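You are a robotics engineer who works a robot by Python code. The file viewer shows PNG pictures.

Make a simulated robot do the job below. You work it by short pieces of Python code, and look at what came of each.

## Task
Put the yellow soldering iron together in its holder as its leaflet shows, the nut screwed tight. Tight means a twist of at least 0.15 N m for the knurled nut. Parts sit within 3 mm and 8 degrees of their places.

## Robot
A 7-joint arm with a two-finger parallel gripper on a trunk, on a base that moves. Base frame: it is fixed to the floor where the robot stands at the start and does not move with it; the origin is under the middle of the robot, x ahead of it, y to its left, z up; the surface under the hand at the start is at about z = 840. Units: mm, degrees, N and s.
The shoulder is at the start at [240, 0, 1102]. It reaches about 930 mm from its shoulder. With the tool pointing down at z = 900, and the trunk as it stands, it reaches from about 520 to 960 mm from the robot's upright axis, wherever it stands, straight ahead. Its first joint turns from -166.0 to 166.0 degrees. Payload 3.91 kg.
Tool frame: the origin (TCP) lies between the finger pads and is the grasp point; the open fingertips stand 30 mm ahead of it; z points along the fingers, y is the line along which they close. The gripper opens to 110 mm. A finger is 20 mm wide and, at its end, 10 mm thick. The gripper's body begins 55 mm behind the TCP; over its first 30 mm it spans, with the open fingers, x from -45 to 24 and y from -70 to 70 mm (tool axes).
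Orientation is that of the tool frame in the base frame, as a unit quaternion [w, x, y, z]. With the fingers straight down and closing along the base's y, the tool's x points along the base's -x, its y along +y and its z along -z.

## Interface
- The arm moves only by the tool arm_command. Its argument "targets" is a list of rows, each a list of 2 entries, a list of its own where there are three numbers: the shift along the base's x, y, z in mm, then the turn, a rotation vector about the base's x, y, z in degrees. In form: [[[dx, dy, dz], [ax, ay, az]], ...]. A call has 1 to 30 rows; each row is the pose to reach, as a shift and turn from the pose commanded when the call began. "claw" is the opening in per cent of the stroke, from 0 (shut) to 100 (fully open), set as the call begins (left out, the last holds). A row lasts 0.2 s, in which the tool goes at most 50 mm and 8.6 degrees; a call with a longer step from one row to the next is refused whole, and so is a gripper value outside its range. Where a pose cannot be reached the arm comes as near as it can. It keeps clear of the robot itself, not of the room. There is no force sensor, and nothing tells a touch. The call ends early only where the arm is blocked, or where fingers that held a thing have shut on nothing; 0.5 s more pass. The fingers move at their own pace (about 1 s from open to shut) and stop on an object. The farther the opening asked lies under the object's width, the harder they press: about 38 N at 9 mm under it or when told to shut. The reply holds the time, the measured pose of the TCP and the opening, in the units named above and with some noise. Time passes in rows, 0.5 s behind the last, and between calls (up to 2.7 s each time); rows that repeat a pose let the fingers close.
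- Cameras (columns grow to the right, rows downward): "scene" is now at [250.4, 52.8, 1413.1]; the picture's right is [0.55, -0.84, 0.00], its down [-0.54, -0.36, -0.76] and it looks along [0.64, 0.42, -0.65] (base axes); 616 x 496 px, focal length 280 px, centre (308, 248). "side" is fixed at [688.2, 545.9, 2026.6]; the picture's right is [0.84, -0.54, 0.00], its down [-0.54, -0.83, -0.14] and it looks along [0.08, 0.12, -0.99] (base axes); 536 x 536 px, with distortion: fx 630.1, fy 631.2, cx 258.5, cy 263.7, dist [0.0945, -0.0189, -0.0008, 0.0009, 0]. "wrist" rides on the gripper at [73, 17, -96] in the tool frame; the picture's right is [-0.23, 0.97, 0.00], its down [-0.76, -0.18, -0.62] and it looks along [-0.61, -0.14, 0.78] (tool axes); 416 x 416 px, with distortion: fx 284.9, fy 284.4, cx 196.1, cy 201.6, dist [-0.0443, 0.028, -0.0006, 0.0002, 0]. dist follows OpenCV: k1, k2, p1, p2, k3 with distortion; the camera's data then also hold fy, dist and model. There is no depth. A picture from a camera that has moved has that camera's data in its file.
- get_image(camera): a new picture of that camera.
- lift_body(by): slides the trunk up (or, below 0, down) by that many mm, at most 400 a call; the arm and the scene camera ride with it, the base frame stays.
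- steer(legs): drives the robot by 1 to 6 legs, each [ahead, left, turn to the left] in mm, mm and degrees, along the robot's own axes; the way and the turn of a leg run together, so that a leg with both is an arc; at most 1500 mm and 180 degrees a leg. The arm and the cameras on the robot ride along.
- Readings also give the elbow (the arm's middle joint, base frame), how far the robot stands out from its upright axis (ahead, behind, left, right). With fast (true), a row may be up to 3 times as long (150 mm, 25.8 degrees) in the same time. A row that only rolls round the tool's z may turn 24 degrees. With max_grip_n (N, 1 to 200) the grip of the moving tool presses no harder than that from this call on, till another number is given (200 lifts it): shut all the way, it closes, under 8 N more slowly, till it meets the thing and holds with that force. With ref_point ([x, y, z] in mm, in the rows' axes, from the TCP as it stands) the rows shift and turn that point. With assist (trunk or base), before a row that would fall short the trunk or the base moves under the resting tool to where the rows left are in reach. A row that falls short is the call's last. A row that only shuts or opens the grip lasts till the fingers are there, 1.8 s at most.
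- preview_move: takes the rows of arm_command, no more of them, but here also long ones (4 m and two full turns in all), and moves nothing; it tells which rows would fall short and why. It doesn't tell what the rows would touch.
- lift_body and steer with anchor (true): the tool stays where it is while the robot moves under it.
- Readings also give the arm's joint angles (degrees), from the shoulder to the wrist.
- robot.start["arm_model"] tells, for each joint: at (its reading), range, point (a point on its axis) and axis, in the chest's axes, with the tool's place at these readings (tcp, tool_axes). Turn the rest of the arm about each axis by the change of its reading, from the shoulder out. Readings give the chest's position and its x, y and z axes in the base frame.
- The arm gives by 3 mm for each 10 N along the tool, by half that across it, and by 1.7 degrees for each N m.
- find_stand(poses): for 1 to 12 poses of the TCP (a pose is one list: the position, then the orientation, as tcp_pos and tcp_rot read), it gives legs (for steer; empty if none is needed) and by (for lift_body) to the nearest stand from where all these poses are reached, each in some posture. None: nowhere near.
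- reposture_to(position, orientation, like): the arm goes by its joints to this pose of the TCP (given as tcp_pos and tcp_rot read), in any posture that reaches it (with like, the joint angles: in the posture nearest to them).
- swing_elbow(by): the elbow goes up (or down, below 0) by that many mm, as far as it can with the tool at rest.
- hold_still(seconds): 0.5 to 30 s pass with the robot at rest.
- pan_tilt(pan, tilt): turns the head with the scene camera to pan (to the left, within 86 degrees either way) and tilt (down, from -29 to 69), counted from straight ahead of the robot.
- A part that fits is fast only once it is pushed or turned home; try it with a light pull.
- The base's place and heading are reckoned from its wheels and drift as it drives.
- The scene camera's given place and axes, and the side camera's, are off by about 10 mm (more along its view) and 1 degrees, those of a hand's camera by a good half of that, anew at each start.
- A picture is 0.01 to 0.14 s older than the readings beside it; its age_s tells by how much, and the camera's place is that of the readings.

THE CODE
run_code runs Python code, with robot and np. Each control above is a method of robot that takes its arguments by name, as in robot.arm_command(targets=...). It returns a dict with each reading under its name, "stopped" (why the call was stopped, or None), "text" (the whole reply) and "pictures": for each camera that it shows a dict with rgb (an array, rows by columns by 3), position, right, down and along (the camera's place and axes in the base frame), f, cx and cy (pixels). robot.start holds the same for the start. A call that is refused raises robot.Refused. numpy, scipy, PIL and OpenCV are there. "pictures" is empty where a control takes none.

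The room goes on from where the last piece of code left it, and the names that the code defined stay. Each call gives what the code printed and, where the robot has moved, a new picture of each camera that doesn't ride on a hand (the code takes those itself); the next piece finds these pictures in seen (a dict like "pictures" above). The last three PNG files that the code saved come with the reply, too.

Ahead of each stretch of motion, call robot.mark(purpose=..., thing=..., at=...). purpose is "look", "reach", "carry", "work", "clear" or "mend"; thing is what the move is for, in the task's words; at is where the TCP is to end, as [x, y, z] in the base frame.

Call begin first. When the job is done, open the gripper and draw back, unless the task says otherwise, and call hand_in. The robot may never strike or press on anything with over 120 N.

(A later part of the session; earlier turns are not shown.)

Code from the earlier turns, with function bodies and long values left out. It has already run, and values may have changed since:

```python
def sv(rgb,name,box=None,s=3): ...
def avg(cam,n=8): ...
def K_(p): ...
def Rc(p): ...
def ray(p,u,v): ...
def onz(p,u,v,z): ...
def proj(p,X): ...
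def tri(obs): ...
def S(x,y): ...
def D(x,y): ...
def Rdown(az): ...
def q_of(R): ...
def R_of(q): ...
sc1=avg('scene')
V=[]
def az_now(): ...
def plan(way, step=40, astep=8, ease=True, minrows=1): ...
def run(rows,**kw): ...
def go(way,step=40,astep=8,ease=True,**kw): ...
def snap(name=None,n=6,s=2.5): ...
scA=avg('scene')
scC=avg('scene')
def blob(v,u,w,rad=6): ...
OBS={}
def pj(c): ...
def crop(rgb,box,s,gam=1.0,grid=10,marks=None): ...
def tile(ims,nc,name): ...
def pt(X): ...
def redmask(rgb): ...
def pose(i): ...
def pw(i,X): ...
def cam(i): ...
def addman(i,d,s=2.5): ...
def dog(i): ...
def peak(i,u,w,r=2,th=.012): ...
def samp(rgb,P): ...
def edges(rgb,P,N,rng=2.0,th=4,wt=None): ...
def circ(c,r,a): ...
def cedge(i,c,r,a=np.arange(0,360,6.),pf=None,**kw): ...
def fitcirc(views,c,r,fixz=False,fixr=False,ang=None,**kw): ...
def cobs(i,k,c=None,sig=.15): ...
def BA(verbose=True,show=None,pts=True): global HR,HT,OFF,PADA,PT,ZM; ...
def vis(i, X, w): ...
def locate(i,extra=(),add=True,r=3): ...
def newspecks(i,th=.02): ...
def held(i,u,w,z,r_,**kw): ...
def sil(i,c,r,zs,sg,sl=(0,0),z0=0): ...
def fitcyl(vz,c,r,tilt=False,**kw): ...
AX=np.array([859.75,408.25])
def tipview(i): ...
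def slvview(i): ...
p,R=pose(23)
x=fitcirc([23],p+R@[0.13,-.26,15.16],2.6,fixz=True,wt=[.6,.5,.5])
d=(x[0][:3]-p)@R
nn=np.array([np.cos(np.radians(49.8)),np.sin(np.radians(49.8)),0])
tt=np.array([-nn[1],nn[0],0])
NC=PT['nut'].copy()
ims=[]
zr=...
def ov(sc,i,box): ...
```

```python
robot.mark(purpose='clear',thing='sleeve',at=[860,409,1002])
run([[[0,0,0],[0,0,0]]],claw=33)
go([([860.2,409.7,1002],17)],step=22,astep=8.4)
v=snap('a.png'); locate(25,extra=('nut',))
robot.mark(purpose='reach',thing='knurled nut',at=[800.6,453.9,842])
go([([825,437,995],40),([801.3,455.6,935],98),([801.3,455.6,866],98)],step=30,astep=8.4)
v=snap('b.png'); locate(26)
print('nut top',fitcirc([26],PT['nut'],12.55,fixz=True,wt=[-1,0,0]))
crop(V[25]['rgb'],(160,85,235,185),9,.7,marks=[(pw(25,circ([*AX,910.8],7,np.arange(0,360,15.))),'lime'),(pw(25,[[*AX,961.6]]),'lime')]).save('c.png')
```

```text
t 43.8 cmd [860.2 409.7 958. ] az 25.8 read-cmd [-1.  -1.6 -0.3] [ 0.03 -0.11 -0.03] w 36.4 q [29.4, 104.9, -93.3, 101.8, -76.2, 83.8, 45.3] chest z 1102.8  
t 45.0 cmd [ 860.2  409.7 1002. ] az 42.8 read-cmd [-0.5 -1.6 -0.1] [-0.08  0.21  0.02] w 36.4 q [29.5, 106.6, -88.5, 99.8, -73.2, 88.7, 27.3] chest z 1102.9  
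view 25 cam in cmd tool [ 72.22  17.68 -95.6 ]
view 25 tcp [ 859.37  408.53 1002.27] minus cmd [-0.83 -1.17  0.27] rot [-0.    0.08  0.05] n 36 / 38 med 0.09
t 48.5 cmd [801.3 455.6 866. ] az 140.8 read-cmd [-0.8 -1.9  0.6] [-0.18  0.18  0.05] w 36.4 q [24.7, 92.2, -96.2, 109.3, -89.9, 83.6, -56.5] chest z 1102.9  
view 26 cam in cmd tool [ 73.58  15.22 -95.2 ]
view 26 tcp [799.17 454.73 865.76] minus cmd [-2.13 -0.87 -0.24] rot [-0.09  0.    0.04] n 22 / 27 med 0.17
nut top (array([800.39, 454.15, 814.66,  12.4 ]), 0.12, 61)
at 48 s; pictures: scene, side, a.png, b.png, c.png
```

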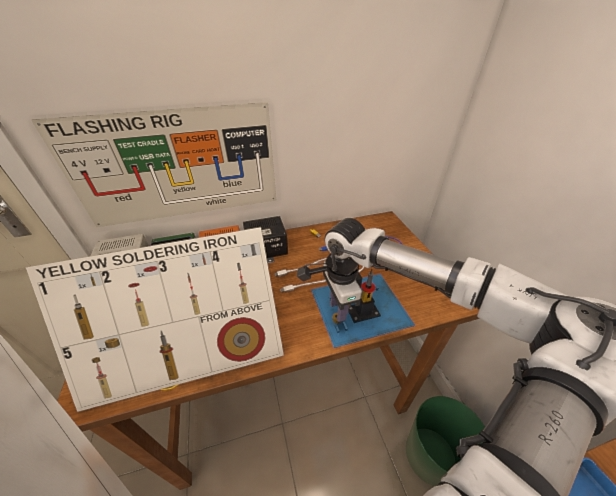

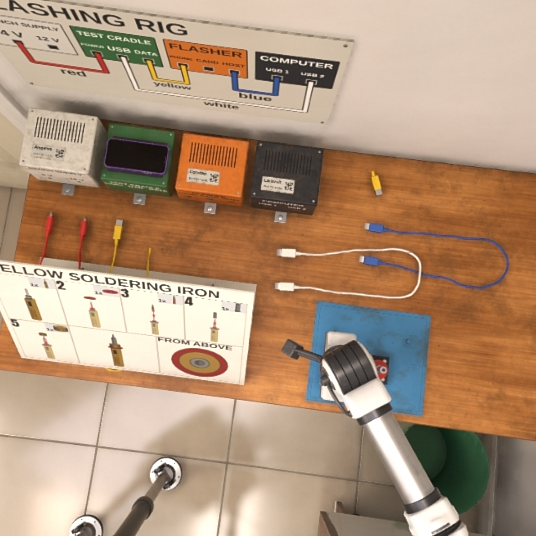

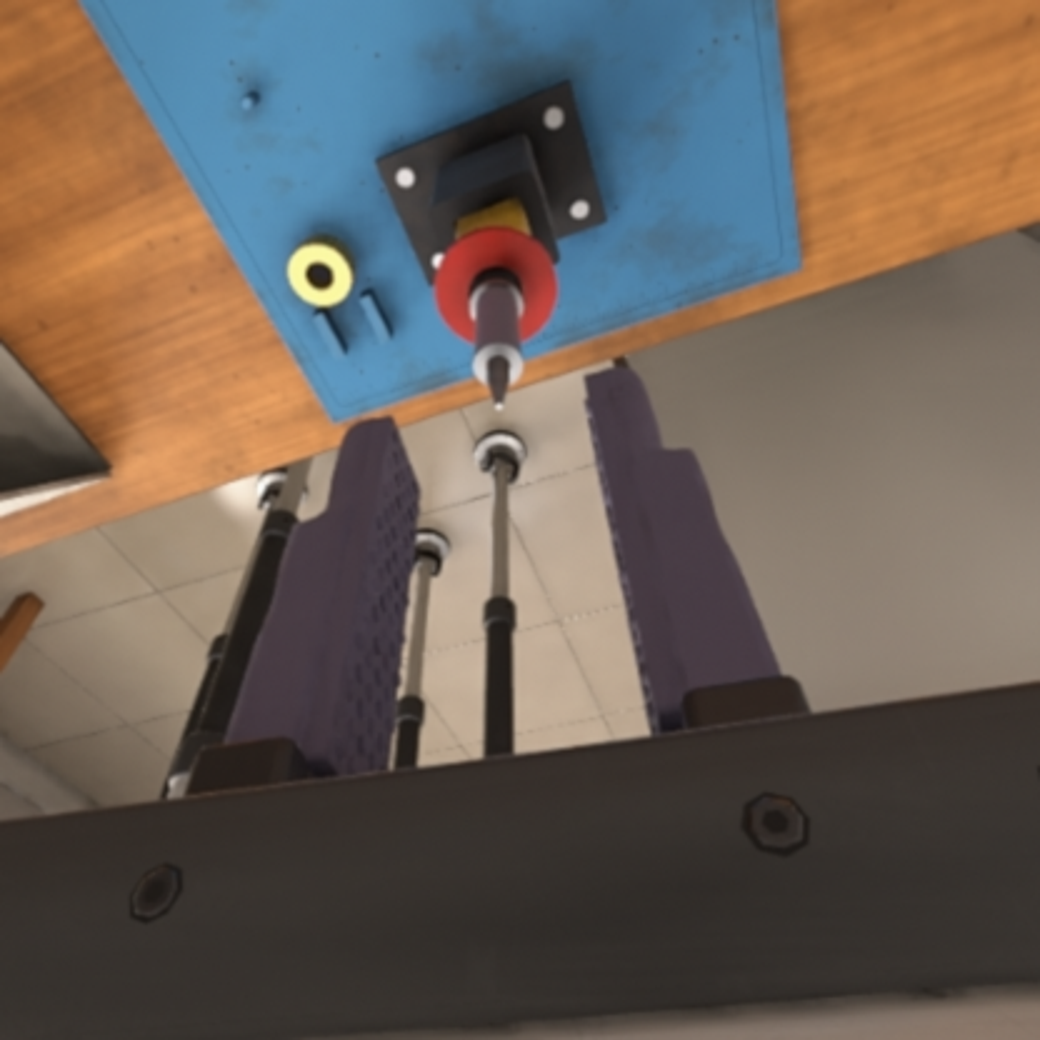

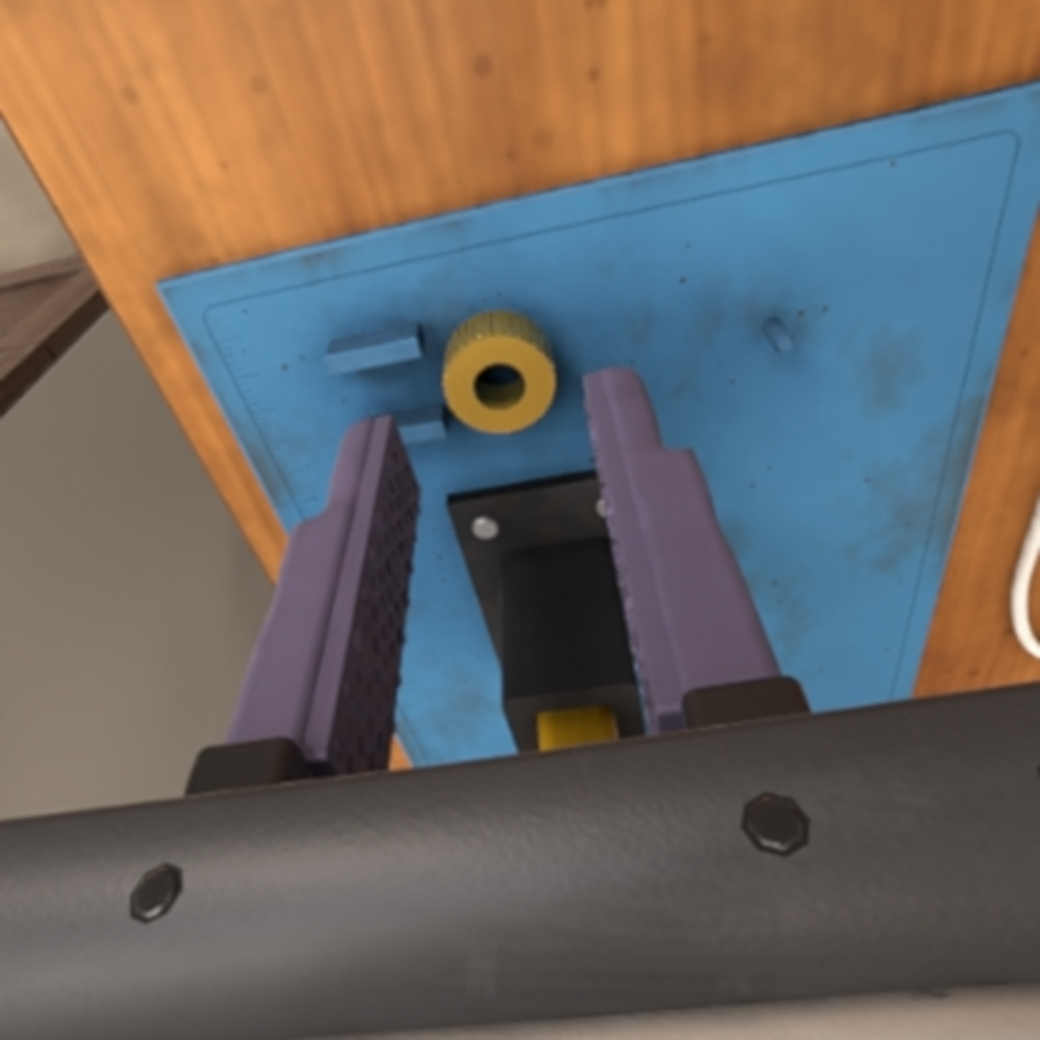

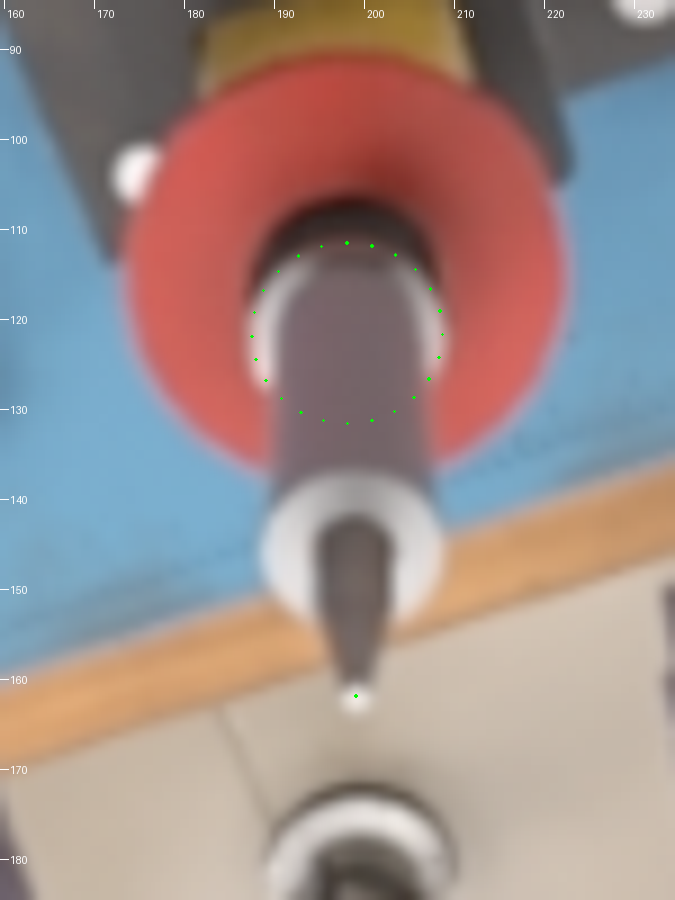

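```python
import time; t0=time.time()
x=fitcirc([26],PT['nut'],12.55,fixz=True,wt=[-1,0,0])[0]; OBS[26,'nut']=(*pw(26,x[:3])[0],.2)
for i in (19,20):
    x=fitcirc([i],PT['slv'],5.65,fixz=True,wt=[-.6,-.5,-.2])[0]; OBS[i,'slv']=(*pw(i,x[:3])[0],.15)
newspecks(26)
BA(show=[0,1,15,22,23,25,26]); print(time.time()-t0)
print('thread',fitcyl({0:(901,909),1:(901,909),2:(901,909),3:(900,906),7:(901,909)},PT['heat'],6.8))
print('heater',fitcyl({0:(920,936),1:(920,936),2:(911,915),8:(918,934),9:(918,934),11:(914,934),15:(914,932)},PT['heat'],2.5))
NC=PT['nut'].copy()
m=[NC+a*nn+b*tt+[0,0,ZM+h-NC[2]] for a in(-15.4,-37.5) for b in(-13.2,-8.4,8.4,13.2) for h in(8,)]
m0=[NC+a*nn+b*tt+[0,0,ZM-NC[2]] for a in(-15.4,-37.5) for b in(-8.4,13.2)]
crop(V[26]['rgb'],(120,115,235,190),11,.8,marks=[(pw(26,m),'red'),(pw(26,m0),'yellow'),(pw(26,circ([*NC[:2],ZM],12.5,np.arange(60,220,10.))),'lime'),(pw(26,circ(NC,12.5,np.arange(0,360,10.))),'lime')]).save('a.png')
```

```text
new specks 6
cost 1437 dof 2044 HT [ 76.17  16.23 -87.71] +- [0.15 0.17 0.19] rot [-0.17 -0.64  0.34] +- [0.03 0.04 0.07] off [-0.75 -1.59 -0.02  0.01  0.   -0.07] pad 9.27 finger rms 0.48 obs rms 0.18 mat z 801.55
0 [ 799.18  418.58 1039.83] [-0.82 -1.42 -0.17 -0.07  0.13  0.19] 44 {'sFL': (-0.0, 0.1), 'sBL': (-0.1, 0.1), 'sFR': (0.1, 0.0), 'ring': (-0.0, -0.1), 'nut': (-0.1, -0.1), 'slv': (0.0, -0.0), 'tip': (-0.3, 0.0), 'heat': (0.0, 0.1), 'mBL': (0.1, 0.1), 'mBR': (-0.0, 0.4), 'mFR': (-0.4, 0.9), 'tFR': (-0.0, 0.3), 'k2': (0.3, -0.6), 'k154': (-0.4, 0.7), 'k160': (0.8, -0.3), 'k166': (-0.0, -0.4), 'k174': (-0.5, 0.1)}
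1 [ 848.65  460.36 1021.32] [-1.35 -1.64 -0.68  0.08  0.25 -0.29] 52 {'sFL': (-0.0, -0.1), 'sBL': (-0.0, 0.1), 'sBR': (0.1, 0.1), 'ring': (0.1, -0.0), 'nut': (-0.0, -0.1), 'heat': (-0.0, 0.8), 'mBR': (-0.2, 1.0), 'mFR': (0.0, 1.0), 'tFR': (-0.1, -0.3), 'k150': (0.1, -0.5), 'k160': (-0.2, -0.5), 'k182': (-0.4, 0.3)}
15 [859.34 407.91 991.54] [-1.06 -1.39 -0.46  0.05 -0.07 -0.06] 38 {'k141': (-0.4, 0.2), 'k155': (0.0, -0.4), 'nut': (0.0, -0.0), 'sBL': (-0.0, 0.0), 'sBR': (-0.1, 0.1), 'sFR': (-0.1, -0.0)}
22 [ 859.4   407.91 1007.5 ] [-0.8  -1.79 -0.5  -0.05  0.01 -0.08] 40 {'k136': (0.4, 0.6), 'nut': (-0.1, -0.0), 'sBL': (-0.0, -0.0), 'sBR': (0.0, 0.0), 'sFR': (-0.0, 0.0)}
23 [859.94 408.18 983.91] [-0.36 -1.72 -0.09 -0.   -0.12 -0.11] 39 {'k162': (0.0, -0.5), 'nut': (0.0, 0.0), 'sBL': (-0.0, 0.1), 'sBR': (0.1, 0.1), 'sFR': (-0.0, 0.0)}
25 [ 859.51  408.34 1002.22] [-0.69 -1.36  0.22  0.03  0.12  0.05] 36 {'k174': (0.5, -0.3), 'nut': (-0.0, -0.0), 'sBL': (-0.1, 0.0), 'sBR': (-0.1, -0.0), 'sFR': (-0.0, -0.0)}
26 [799.63 454.39 865.89] [-1.67 -1.21 -0.11 -0.07  0.05  0.05] 28 {'k154': (-0.3, -0.4), 'nut': (-0.0, 0.1)}
heat [859.88 408.26 939.08] [0.25 0.2  0.33]
mBL [850.06 565.61 800.02] [0.58 0.46 1.16]
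mBR [1017.31  424.87  800.75] [0.69 0.83 1.79]
mFR [895.86 281.08 800.61] [0.59 1.28 1.47]
nut [800.84 453.82 814.82] [0.21 0.19 0.28]
ring [904.87 465.49 805.6 ] [0.2  0.2  0.36]
sBL [848.86 439.82 808.24] [0.19 0.17 0.28]
sBR [893.13 402.44 808.15] [0.19 0.18 0.28]
sFL [826.93 413.94 808.17] [0.21 0.19 0.28]
sFR [871.17 376.6  808.18] [0.2  0.19 0.28]
slv [951.92 408.8  835.24] [0.2  0.21 0.27]
tFR [1051.92  128.13  789.23] [4.2  5.73 5.21]
tip [845.14 498.87 851.67] [0.34 0.21 0.46]
1.9167602062225342
thread (array([860.06, 408.29,   6.99]), array([ 0., -0.]), array([ 0.13,  0.15, -0.24,  0.07,  0.03, -0.22,  0.12,  0.05,  0.01,  0.07]))
heater (array([859.91, 408.24,   2.49]), array([-0.,  0.]), array([ 0.37,  0.11, -0.45,  0.02, -0.27, -0.01,  0.08, -0.08,  0.21, -0.07, -0.01,  0.2 , -0.05,  0.12]))
at 48 s; pictures: a.png
```

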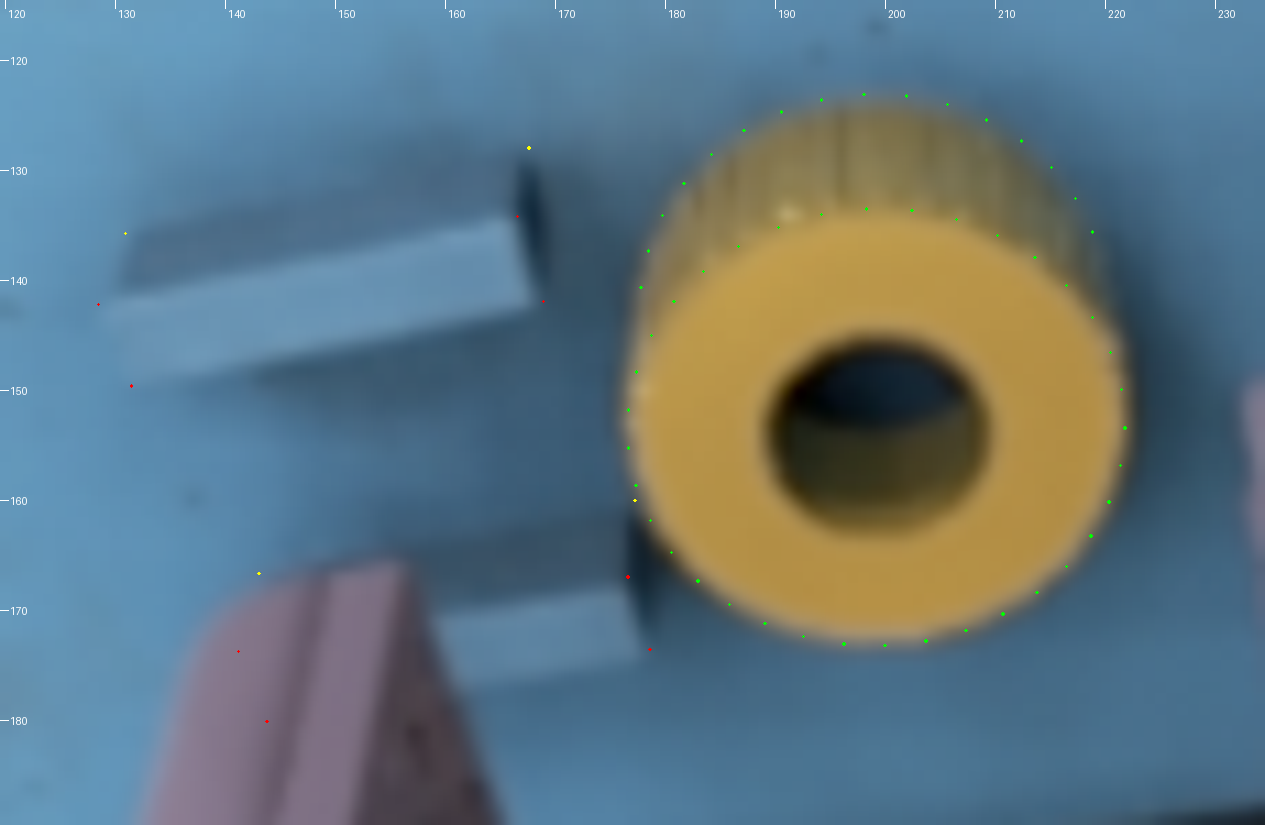

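```python
AX=np.array([859.95,408.25])
go([([802.2,455.2,841.9],0)],step=10)
v=snap(); locate(27)
x=fitcirc([27],PT['nut'],5.6,fixz=True,wt=[1,.5,0]); p,R=pose(27); d=(x[0][:3]-p)@R; print('nut hole',x,d)
if x[2]>55 and x[1]<.15 and abs(d[:2]).max()<1.5:
    e=R@np.array([d[0]*.7,(d[1]+.25)*.7,0])
    run([[[float(e[0]),float(e[1]),0.],[0,0,0]]],claw=0,max_grip_n=20)
    v=snap(); locate(28); p,R=pose(28)
    x=fitcirc([28],PT['nut'],5.6,fixz=True,wt=[1,.5,0]); NT=(x[0][:3]-p)@R; print('hole',x,NT)
tile([crop(V[i]['rgb'],(155,125,245,215),8,.7,marks=[(pw(i,circ([*NC[:2],ZM],12.5,np.arange(60,220,10.))),'lime'),(pw(i,circ(NC,12.5,np.arange(0,360,10.))),'lime')]) for i in range(27,len(V))],2,'b.png')
```

```text
t 49.7 cmd [802.2 455.2 841.9] az 140.8 read-cmd [-1.6 -0.6 -0.3] [-0.11  0.04  0.05] w 36.4 q [24.5, 89.9, -98.0, 108.9, -92.7, 82.5, -56.4] chest z 1102.4  
view 27 cam in cmd tool [ 73.04  15.66 -96.3 ]
view 27 tcp [799.9  453.99 842.07] minus cmd [-2.3  -1.21  0.17] rot [-0.04  0.09  0.01] n 22 / 25 med 0.11
nut hole (array([800.94, 453.74, 814.82,   5.7 ]), 0.06, 62) [-0.99  0.52 27.26]
t 50.6 cmd [803.07 455.18 841.9 ] az 140.8 read-cmd [-1.17 -1.38  0.5 ] [-0.11  0.04  0.05] w 24.1 q [24.5, 89.8, -98.0, 108.6, -92.6, 82.5, -56.7] chest z 1102.4  
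view 28 cam in cmd tool [ 72.32  17.05 -94.8 ]
view 28 tcp [801.35 454.16 841.92] minus cmd [-1.72 -1.02  0.02] rot [-0.21  0.04 -0.06] n 25 / 31 med 0.15
hole (array([801.18, 454.  , 814.82,   5.7 ]), 0.07, 62) [ 0.08 -0.15 27.1 ]
at 51 s; pictures: scene, side, b.png
```

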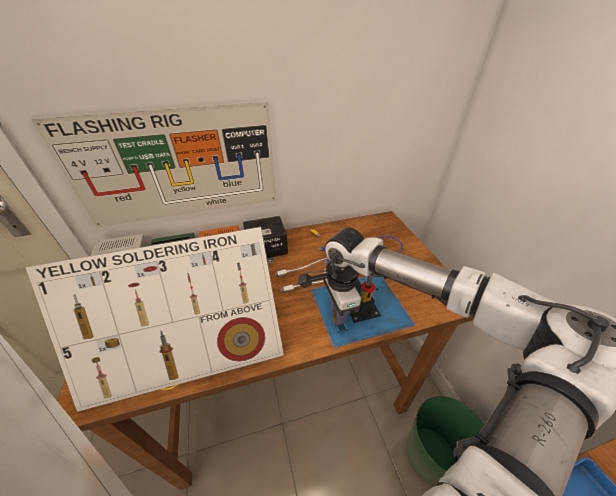

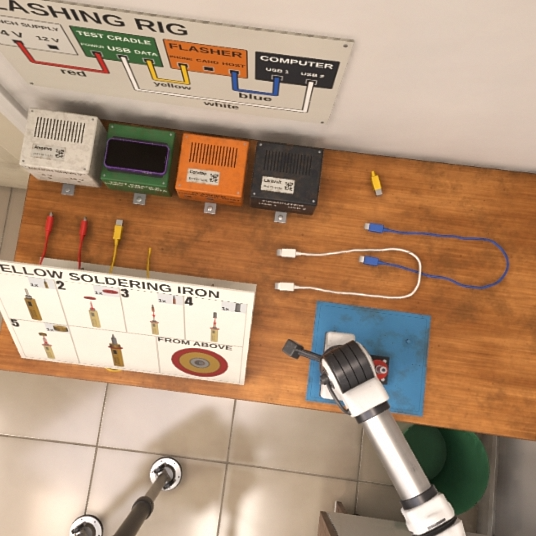

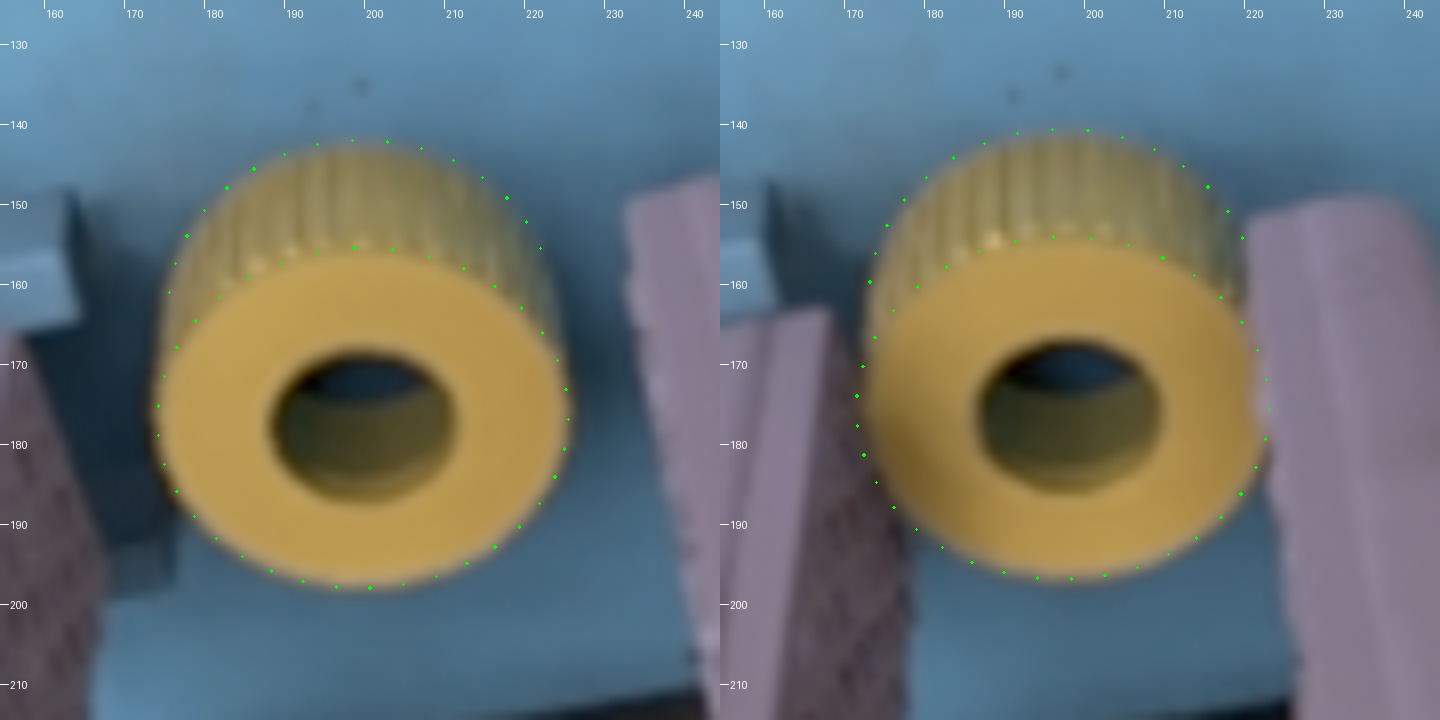

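```python
robot.mark(purpose='carry',thing='knurled nut',at=[860,408.2,950])
rows=plan([([803,455.2,860],0),([802,456,925],0),([810,449,990],25),([832,432,1012],55),([861,409.8,1014],82),([861,409.8,992],82)],step=[18,40,35,25,20,9],astep=8.4)
print(len(rows),robot.preview_move(targets=rows)['text'])
run(rows)
v=snap('a.png',8); locate(29)
def nutview(i,box=(155,105,245,225)):
    p,R=pose(i); t=p+R@NT; b=p+R@(NT+[0,0,13.3]); print('nut top',t,'bottom',b)
    return crop(V[i]['rgb'],box,8,.7,marks=[(pw(i,circ(b,12.5,np.arange(0,360,10.))),'lime'),(pw(i,circ(t,12.5,np.arange(0,360,10.))),'lime'),(pw(i,circ(t,5.7,np.arange(0,360,15.))),'lime'),(pw(i,circ([*AX,902.2],17,np.arange(0,360,10.))),'blue'),(pw(i,[[*AX,961.8]]),'blue')])
p,R=pose(29); x=fitcirc([29],p+R@NT,5.7,fixz=True,wt=[1,.5,0]); print(x,(x[0][:3]-p)@R)
tile([nutview(28),nutview(29)],2,'b.png')
```

```text
16 every row is in reach
t 54.2 cmd [861.  409.8 992. ] az -137.2 read-cmd [-2.  -2.2  0.9] [-0.19  0.17 -0.09] w 24.2 q [28.7, 95.8, -80.9, 100.3, -82.5, 98.0, -150.3] chest z 1102.4  
view 29 cam in cmd tool [ 74.21  16.11 -95.9 ]
view 29 tcp [859.4  407.91 992.21] minus cmd [-1.6  -1.89  0.21] rot [-0.37  0.32 -0.18] n 32 / 32 med 0.10
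(array([859.27, 407.57, 965.11,   5.7 ]), 0.06, 62) [ 0.09 -0.14 27.1 ]
nut top [801.18 454.   814.82] bottom [801.17 453.95 801.52]
nut top [859.28 407.57 965.11] bottom [859.21 407.48 951.81]
at 54 s; pictures: scene, side, a.png, b.png
```

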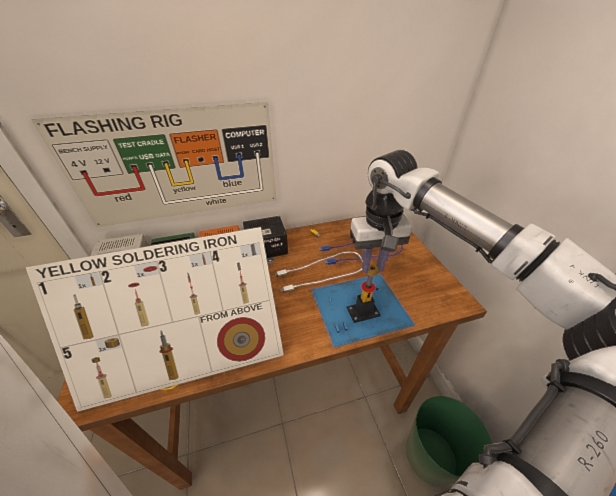

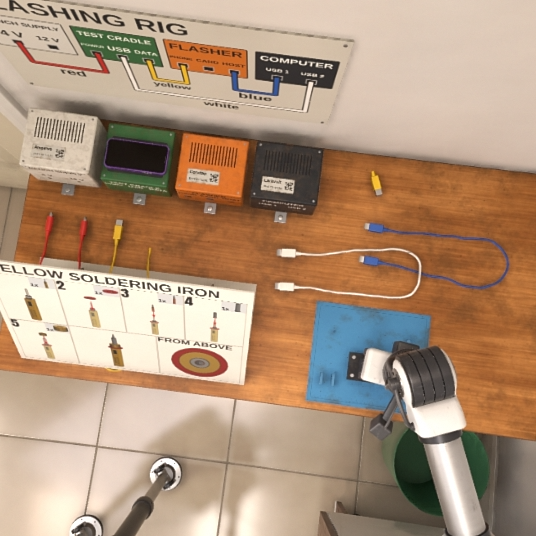

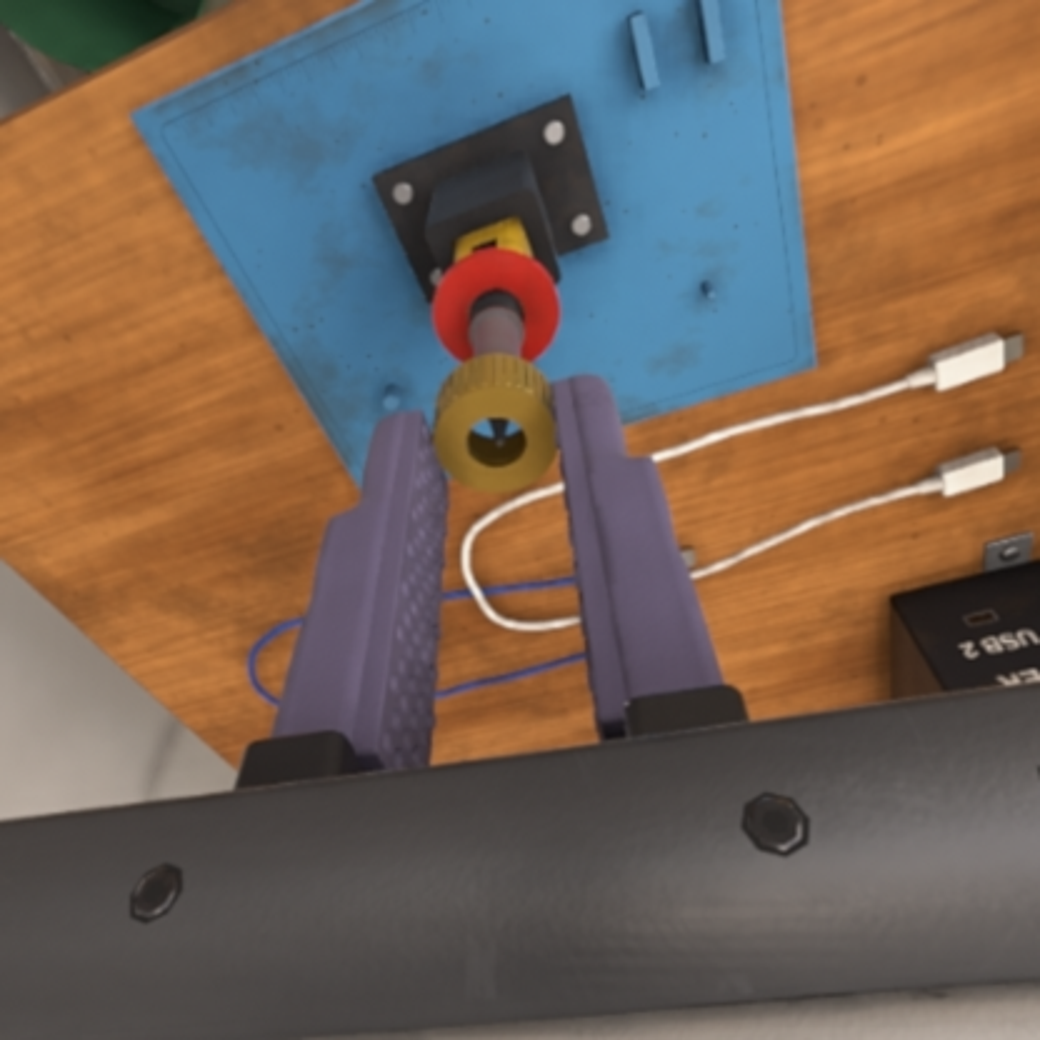

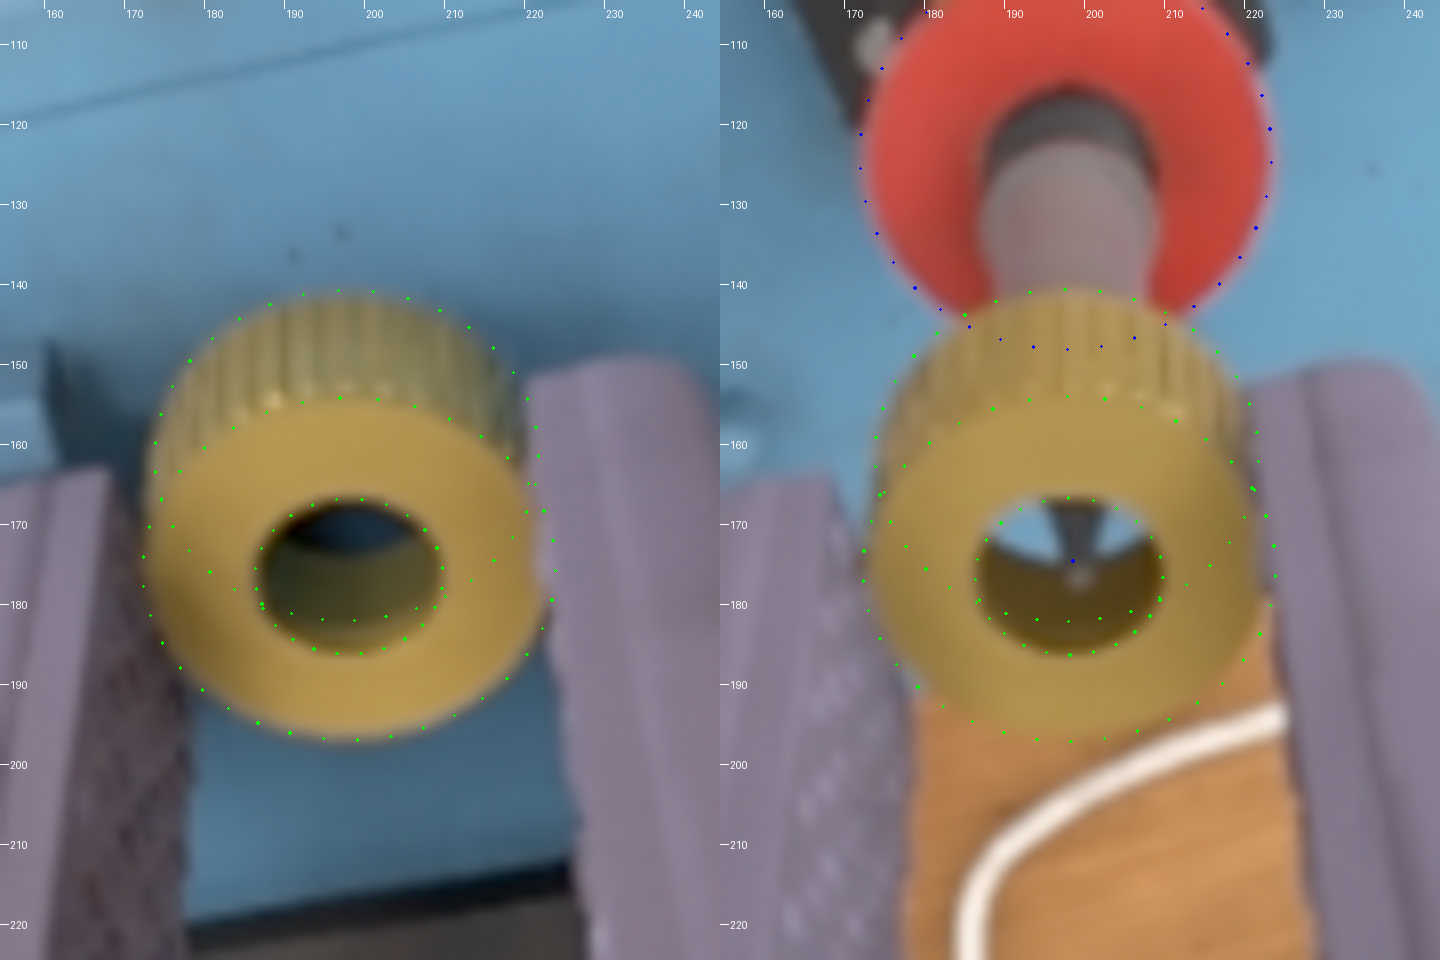

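```python
OBS[29,'apex']=(199.3,176.7,.25); OBS[25,'apex']=(199.0,162.0,.25); OBS[18,'apex']=(197.8,161.9,.3)
V[28]['sp']=.5
newspecks(29,th=.015)
BA(show=[0,1,15,22,23,25,26,28,29])
print('thread',fitcyl({0:(901,909),1:(901,909),2:(901,909),3:(900,906),7:(901,909),29:(903,909)},PT['heat'],6.8))
print('heater',fitcyl({0:(920,936),1:(920,936),2:(911,915),8:(918,934),9:(918,934),11:(914,934),15:(914,932)},PT['heat'],2.5))
print('sleeve',fitcyl({25:(916,940),29:(915,925)},PT['heat'],5.5))
print('ring',fitcirc([25,29,18],[*AX,902.2],17,wt=[-1,1,1],ang=np.r_[np.arange(-135,-40,5.),np.arange(45,136,5.)]))
for i in (25,29): print('ring',i,fitcirc([i],[*AX,902.2],17,wt=[-1,1,1],fixz=True,ang=np.r_[np.arange(-135,-40,5.),np.arange(45,136,5.)]))
p,R=pose(28); x=fitcirc([28],PT['nut'],5.6,fixz=True,wt=[1,.5,0]); NT=(x[0][:3]-p)@R; print(NT)
p,R=pose(29); print('nut top',p+R@NT)
print('sleeve top z',pose(24)[0][2]-(pose(21)[0][2]-PT['slv'][2]),'apex z',pose(17)[0][2]-(pose(14)[0][2]-PT['tip'][2]))
zs=pose(24)[0][2]-(pose(21)[0][2]-PT['slv'][2])
print('sleeve top',fitcirc([25],[*AX,zs],5.65,fixz=True,wt=[-1,-.3,0],ang=np.arange(-130,131,5.)))
```

```text
new specks 23
cost 2011 dof 2637 HT [ 76.29  16.32 -87.96] +- [0.14 0.16 0.18] rot [-0.14 -0.61  0.33] +- [0.03 0.03 0.07] off [-0.82 -1.57  0.03 -0.03  0.01 -0.06] pad 9.30 finger rms 0.57 obs rms 0.18 mat z 801.96
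0 [ 799.46  418.62 1039.81] [-0.54 -1.38 -0.19 -0.06  0.06  0.19] 51 {'sFL': (0.0, 0.1), 'sBL': (-0.1, 0.1), 'sFR': (0.1, 0.0), 'ring': (-0.0, -0.1), 'nut': (-0.1, -0.0), 'slv': (0.0, -0.1), 'tip': (-0.4, 0.1), 'heat': (-0.1, 0.1), 'mBL': (0.1, 0.1), 'mBR': (0.0, 0.4), 'mFR': (-0.3, 0.9), 'tFR': (-0.0, 0.3), 'k2': (0.3, -0.6), 'k154': (-0.4, 0.7), 'k160': (0.8, -0.3), 'k174': (-0.4, 0.1), 'k203': (-0.6, -0.1)}
1 [ 848.78  460.26 1021.25] [-1.22 -1.74 -0.75  0.05  0.18 -0.26] 57 {'sFL': (-0.0, -0.1), 'sBL': (-0.1, 0.1), 'sBR': (0.1, 0.1), 'ring': (0.1, -0.0), 'nut': (-0.0, -0.1), 'heat': (-0.0, 0.9), 'mBR': (-0.2, 1.0), 'mFR': (0.0, 1.0), 'tFR': (-0.1, -0.3), 'k150': (0.1, -0.5), 'k160': (-0.2, -0.5), 'k182': (-0.4, 0.3), 'k191': (0.0, -0.4), 'k203': (-0.4, 0.8)}
15 [859.3  407.96 991.53] [-1.1  -1.34 -0.47  0.02 -0.07 -0.06] 49 {'k141': (-0.4, 0.2), 'k155': (-0.0, -0.4), 'nut': (0.0, -0.0), 'sBL': (-0.0, 0.0), 'sBR': (-0.1, 0.1), 'sFR': (-0.1, -0.0)}
22 [ 859.37  407.89 1007.48] [-0.83 -1.81 -0.52 -0.06  0.01 -0.06] 49 {'k136': (0.4, 0.5), 'nut': (-0.1, -0.1), 'sBL': (-0.0, -0.0), 'sBR': (0.0, 0.0), 'sFR': (-0.0, 0.1)}
23 [859.93 408.15 983.86] [-0.37 -1.75 -0.14 -0.   -0.11 -0.1 ] 49 {'k162': (0.0, -0.5), 'nut': (0.0, 0.0), 'sBL': (-0.0, 0.1), 'sBR': (0.1, 0.1), 'sFR': (-0.0, 0.1), 'k194': (-0.2, -0.4), 'k196': (0.1, -0.5)}
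25 [ 859.44  408.38 1002.25] [-0.76 -1.32  0.25 -0.02  0.09  0.08] 46 {'k174': (0.4, -0.3), 'nut': (-0.0, -0.0), 'sBL': (-0.1, 0.0), 'sBR': (-0.1, -0.0), 'sFR': (-0.1, 0.0), 'apex': (-0.1, 0.0), 'k202': (0.5, 0.3)}
26 [800.02 454.39 866.06] [-1.28 -1.21  0.06 -0.14  0.02  0.06] 33 {'k154': (-0.2, -0.5), 'nut': (-0.0, 0.1), 'k191': (0.1, 0.5)}
28 [801.81 453.96 842.  ] [-1.27 -1.22  0.1  -0.12  0.03 -0.02] 27 {'k130': (-0.1, 0.5), 'k154': (-0.4, 0.1)}
29 [859.62 407.72 992.22] [-1.38 -2.08  0.22 -0.21  0.25 -0.15] 55 {'k144': (-0.0, -0.5), 'k160': (0.4, -0.1), 'k170': (-0.7, 0.4), 'sBL': (0.0, 0.1), 'sFL': (0.1, -0.1), 'sFR': (0.0, 0.1), 'apex': (-0.2, -0.0), 'k196': (-0.3, -0.4)}
apex [860.46 408.57 962.93] [0.21 0.2  0.33]
heat [860.05 408.32 939.33] [0.24 0.18 0.32]
mBL [850.25 565.63 800.4 ] [0.57 0.45 1.15]
mBR [1017.47  425.01  801.16] [0.68 0.83 1.79]
mFR [896.09 281.26 800.97] [0.58 1.27 1.46]
nut [801.1  453.9  815.19] [0.18 0.17 0.26]
ring [905.06 465.58 805.99] [0.18 0.19 0.34]
sBL [849.08 439.91 808.6 ] [0.16 0.16 0.25]
sBR [893.34 402.58 808.51] [0.17 0.17 0.26]
sFL [827.19 414.05 808.54] [0.17 0.17 0.25]
sFR [871.39 376.74 808.53] [0.18 0.17 0.25]
slv [952.08 408.93 835.6 ] [0.18 0.2  0.25]
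tFR [1052.43  128.    789.38] [4.21 5.74 5.2 ]
tip [845.34 498.91 852.01] [0.33 0.19 0.45]
thread (array([860.27, 408.4 ,   6.96]), array([ 0., -0.]), array([ 0.05,  0.21, -0.25,  0.14,  0.01, -0.18,  0.07,  0.12, -0.02,  0.14,  1.05, -1.05]))
heater (array([860.1 , 408.32,   2.49]), array([-0.,  0.]), array([ 0.33,  0.09, -0.45,  0.03, -0.25,  0.  ,  0.05, -0.02,  0.17, -0.14, -0.04,  0.16, -0.  ,  0.15]))
sleeve (array([852.64, 403.8 ,   5.92]), array([ 0., -0.]), array([-0.23, -0.16, -0.17, -0.09]))
ring (array([860.39, 408.54, 902.27,  16.72]), 0.09, 113)
ring 25 (array([860.25, 408.37, 902.2 ,  16.73]), 0.05, 38)
ring 29 (array([860.39, 408.6 , 902.2 ,  16.69]), 0.04, 40)
[ 0.31 -0.1  26.81]
nut top [859.34 407.34 965.41]
sleeve top z 945.1489746704148 apex z 962.3068985652222
sleeve top (array([860.29, 408.34, 945.15,   5.65]), 0.05, 55)
at 54 s; pictures: none, as the robot has not moved
```

```python
AX=np.array([860.35,408.45])
go([([861.8,410.9,987],0),([861.8,410.9,976.5],0)],step=5.3,ease=False)
v=snap(None,8); locate(30)
def nutview(i,box=(155,105,245,235)):
    p,R=pose(i); t=p+R@NT; b=p+R@(NT+[0,0,13.25]); print('nut top',t,'bottom',b)
    return crop(V[i]['rgb'],box,8,.7,marks=[(pw(i,circ(b,12.5,np.arange(0,360,10.))),'lime'),(pw(i,circ(t,12.5,np.arange(0,360,10.))),'lime'),(pw(i,circ(t,5.7,np.arange(0,360,15.))),'lime'),(pw(i,circ([*AX,902.3],16.8,np.arange(0,360,10.))),'blue'),(pw(i,[PT['apex']]),'blue')])
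tile([nutview(29),nutview(30)],2,'b.png')
```

```text
t 55.2 cmd [861.8 410.9 976.5] az -137.2 read-cmd [-1.4 -0.7  0.8] [-0.08  0.21 -0.09] w 24.2 q [28.6, 94.7, -82.3, 100.5, -83.8, 96.8, -150.2] chest z 1102.4  
view 30 cam in cmd tool [ 74.5  16.1 -95.9]
view 30 tcp [860.43 409.28 976.69] minus cmd [-1.37 -1.62  0.19] rot [-0.1   0.3  -0.15] n 52 / 53 med 0.14
nut top [859.34 407.34 965.41] bottom [859.28 407.29 952.16]
nut top [860.13 408.95 949.89] bottom [860.06 408.92 936.64]
at 55 s; pictures: scene, side, b.png
```

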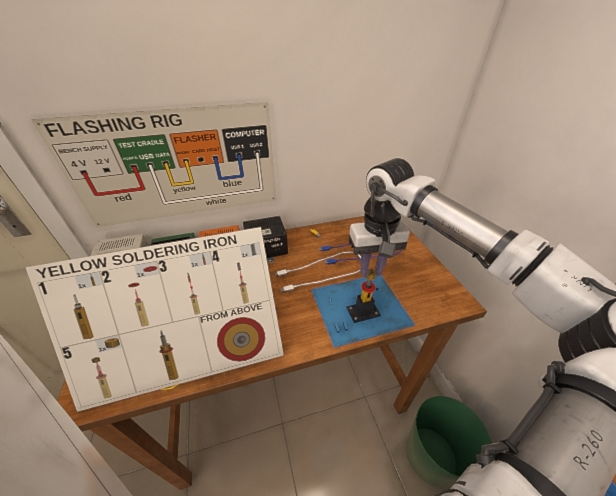

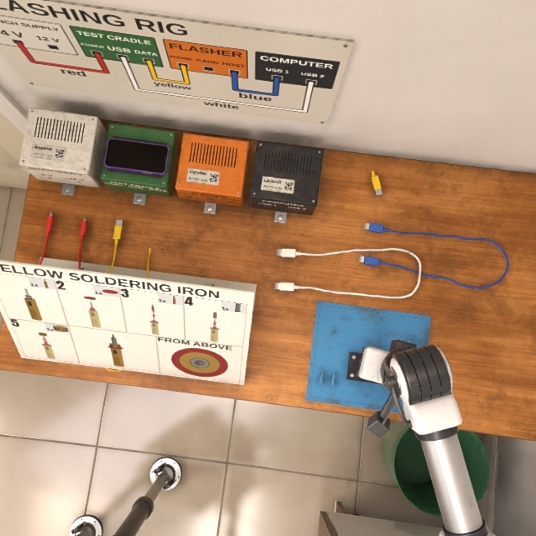

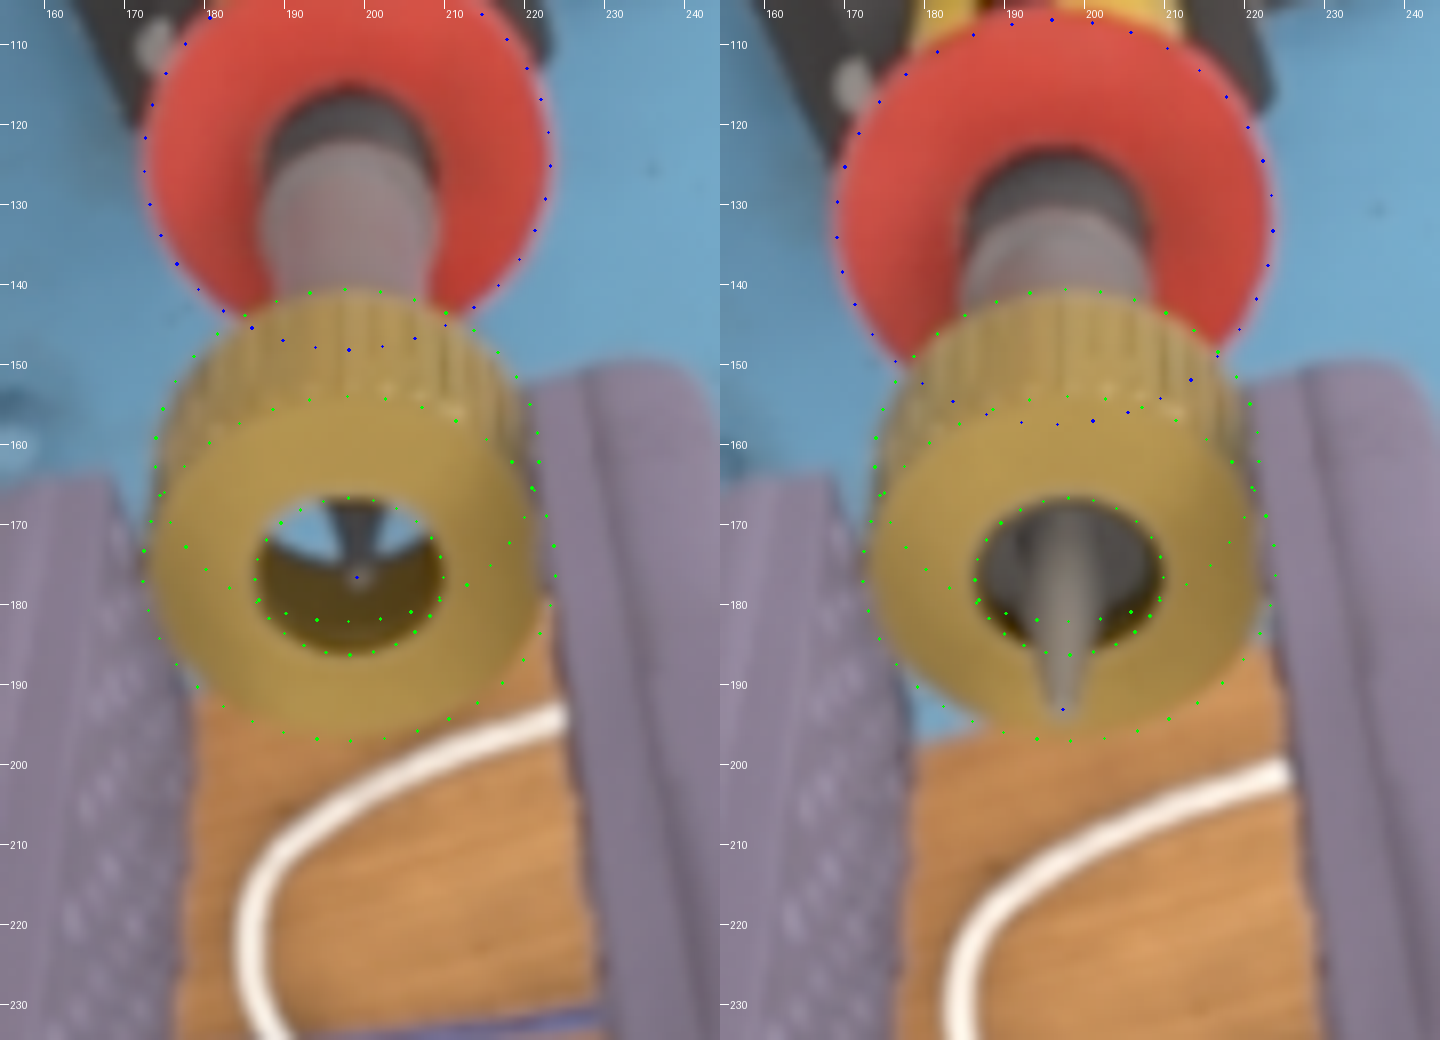

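```python
go([([862.0,410.4,975],0),([862.0,410.4,968],0)],step=[1.7,2.4],ease=False)
v=snap(None,8); locate(31); ims=[nutview(31)]
def nutshift(i,ref):
    # shift of the nut's near lower rim in the picture, in the tool frame
    p,R=pose(i); x=fitcirc([i],p+R@(NT+[0,0,13.25]),12.4,fixz=True,fixr=True,wt=[0,-1,0],ang=np.arange(-55,56,5.),rng=3); return (x[0][:3]-p)@R
if pose(31)[0][2]<968.8:
    go([([862.0,410.4,955.5],0)],step=4.2,ease=False)
    v=snap(None,8); locate(32); ims.append(nutview(32)); print(nutshift(32,0))
tile(ims,2,'b.png')
```

```text
t 56.1 cmd [862.  410.4 968. ] az -137.2 read-cmd [-1.6 -2.7  5.7] [ 0.08 -0.21 -0.13] w 24.2 q [28.8, 94.4, -82.6, 100.9, -84.3, 96.4, -150.2] chest z 1102.6  
view 31 cam in cmd tool [  74.41   15.75 -100.7 ]
view 31 tcp [860.21 408.33 972.89] minus cmd [-1.79 -2.07  4.89] rot [-0.09  0.03 -0.19] n 53 / 55 med 0.15
nut top [860.03 408.   946.09] bottom [860.02 407.98 932.84]
at 56 s; pictures: scene, side, b.png
```

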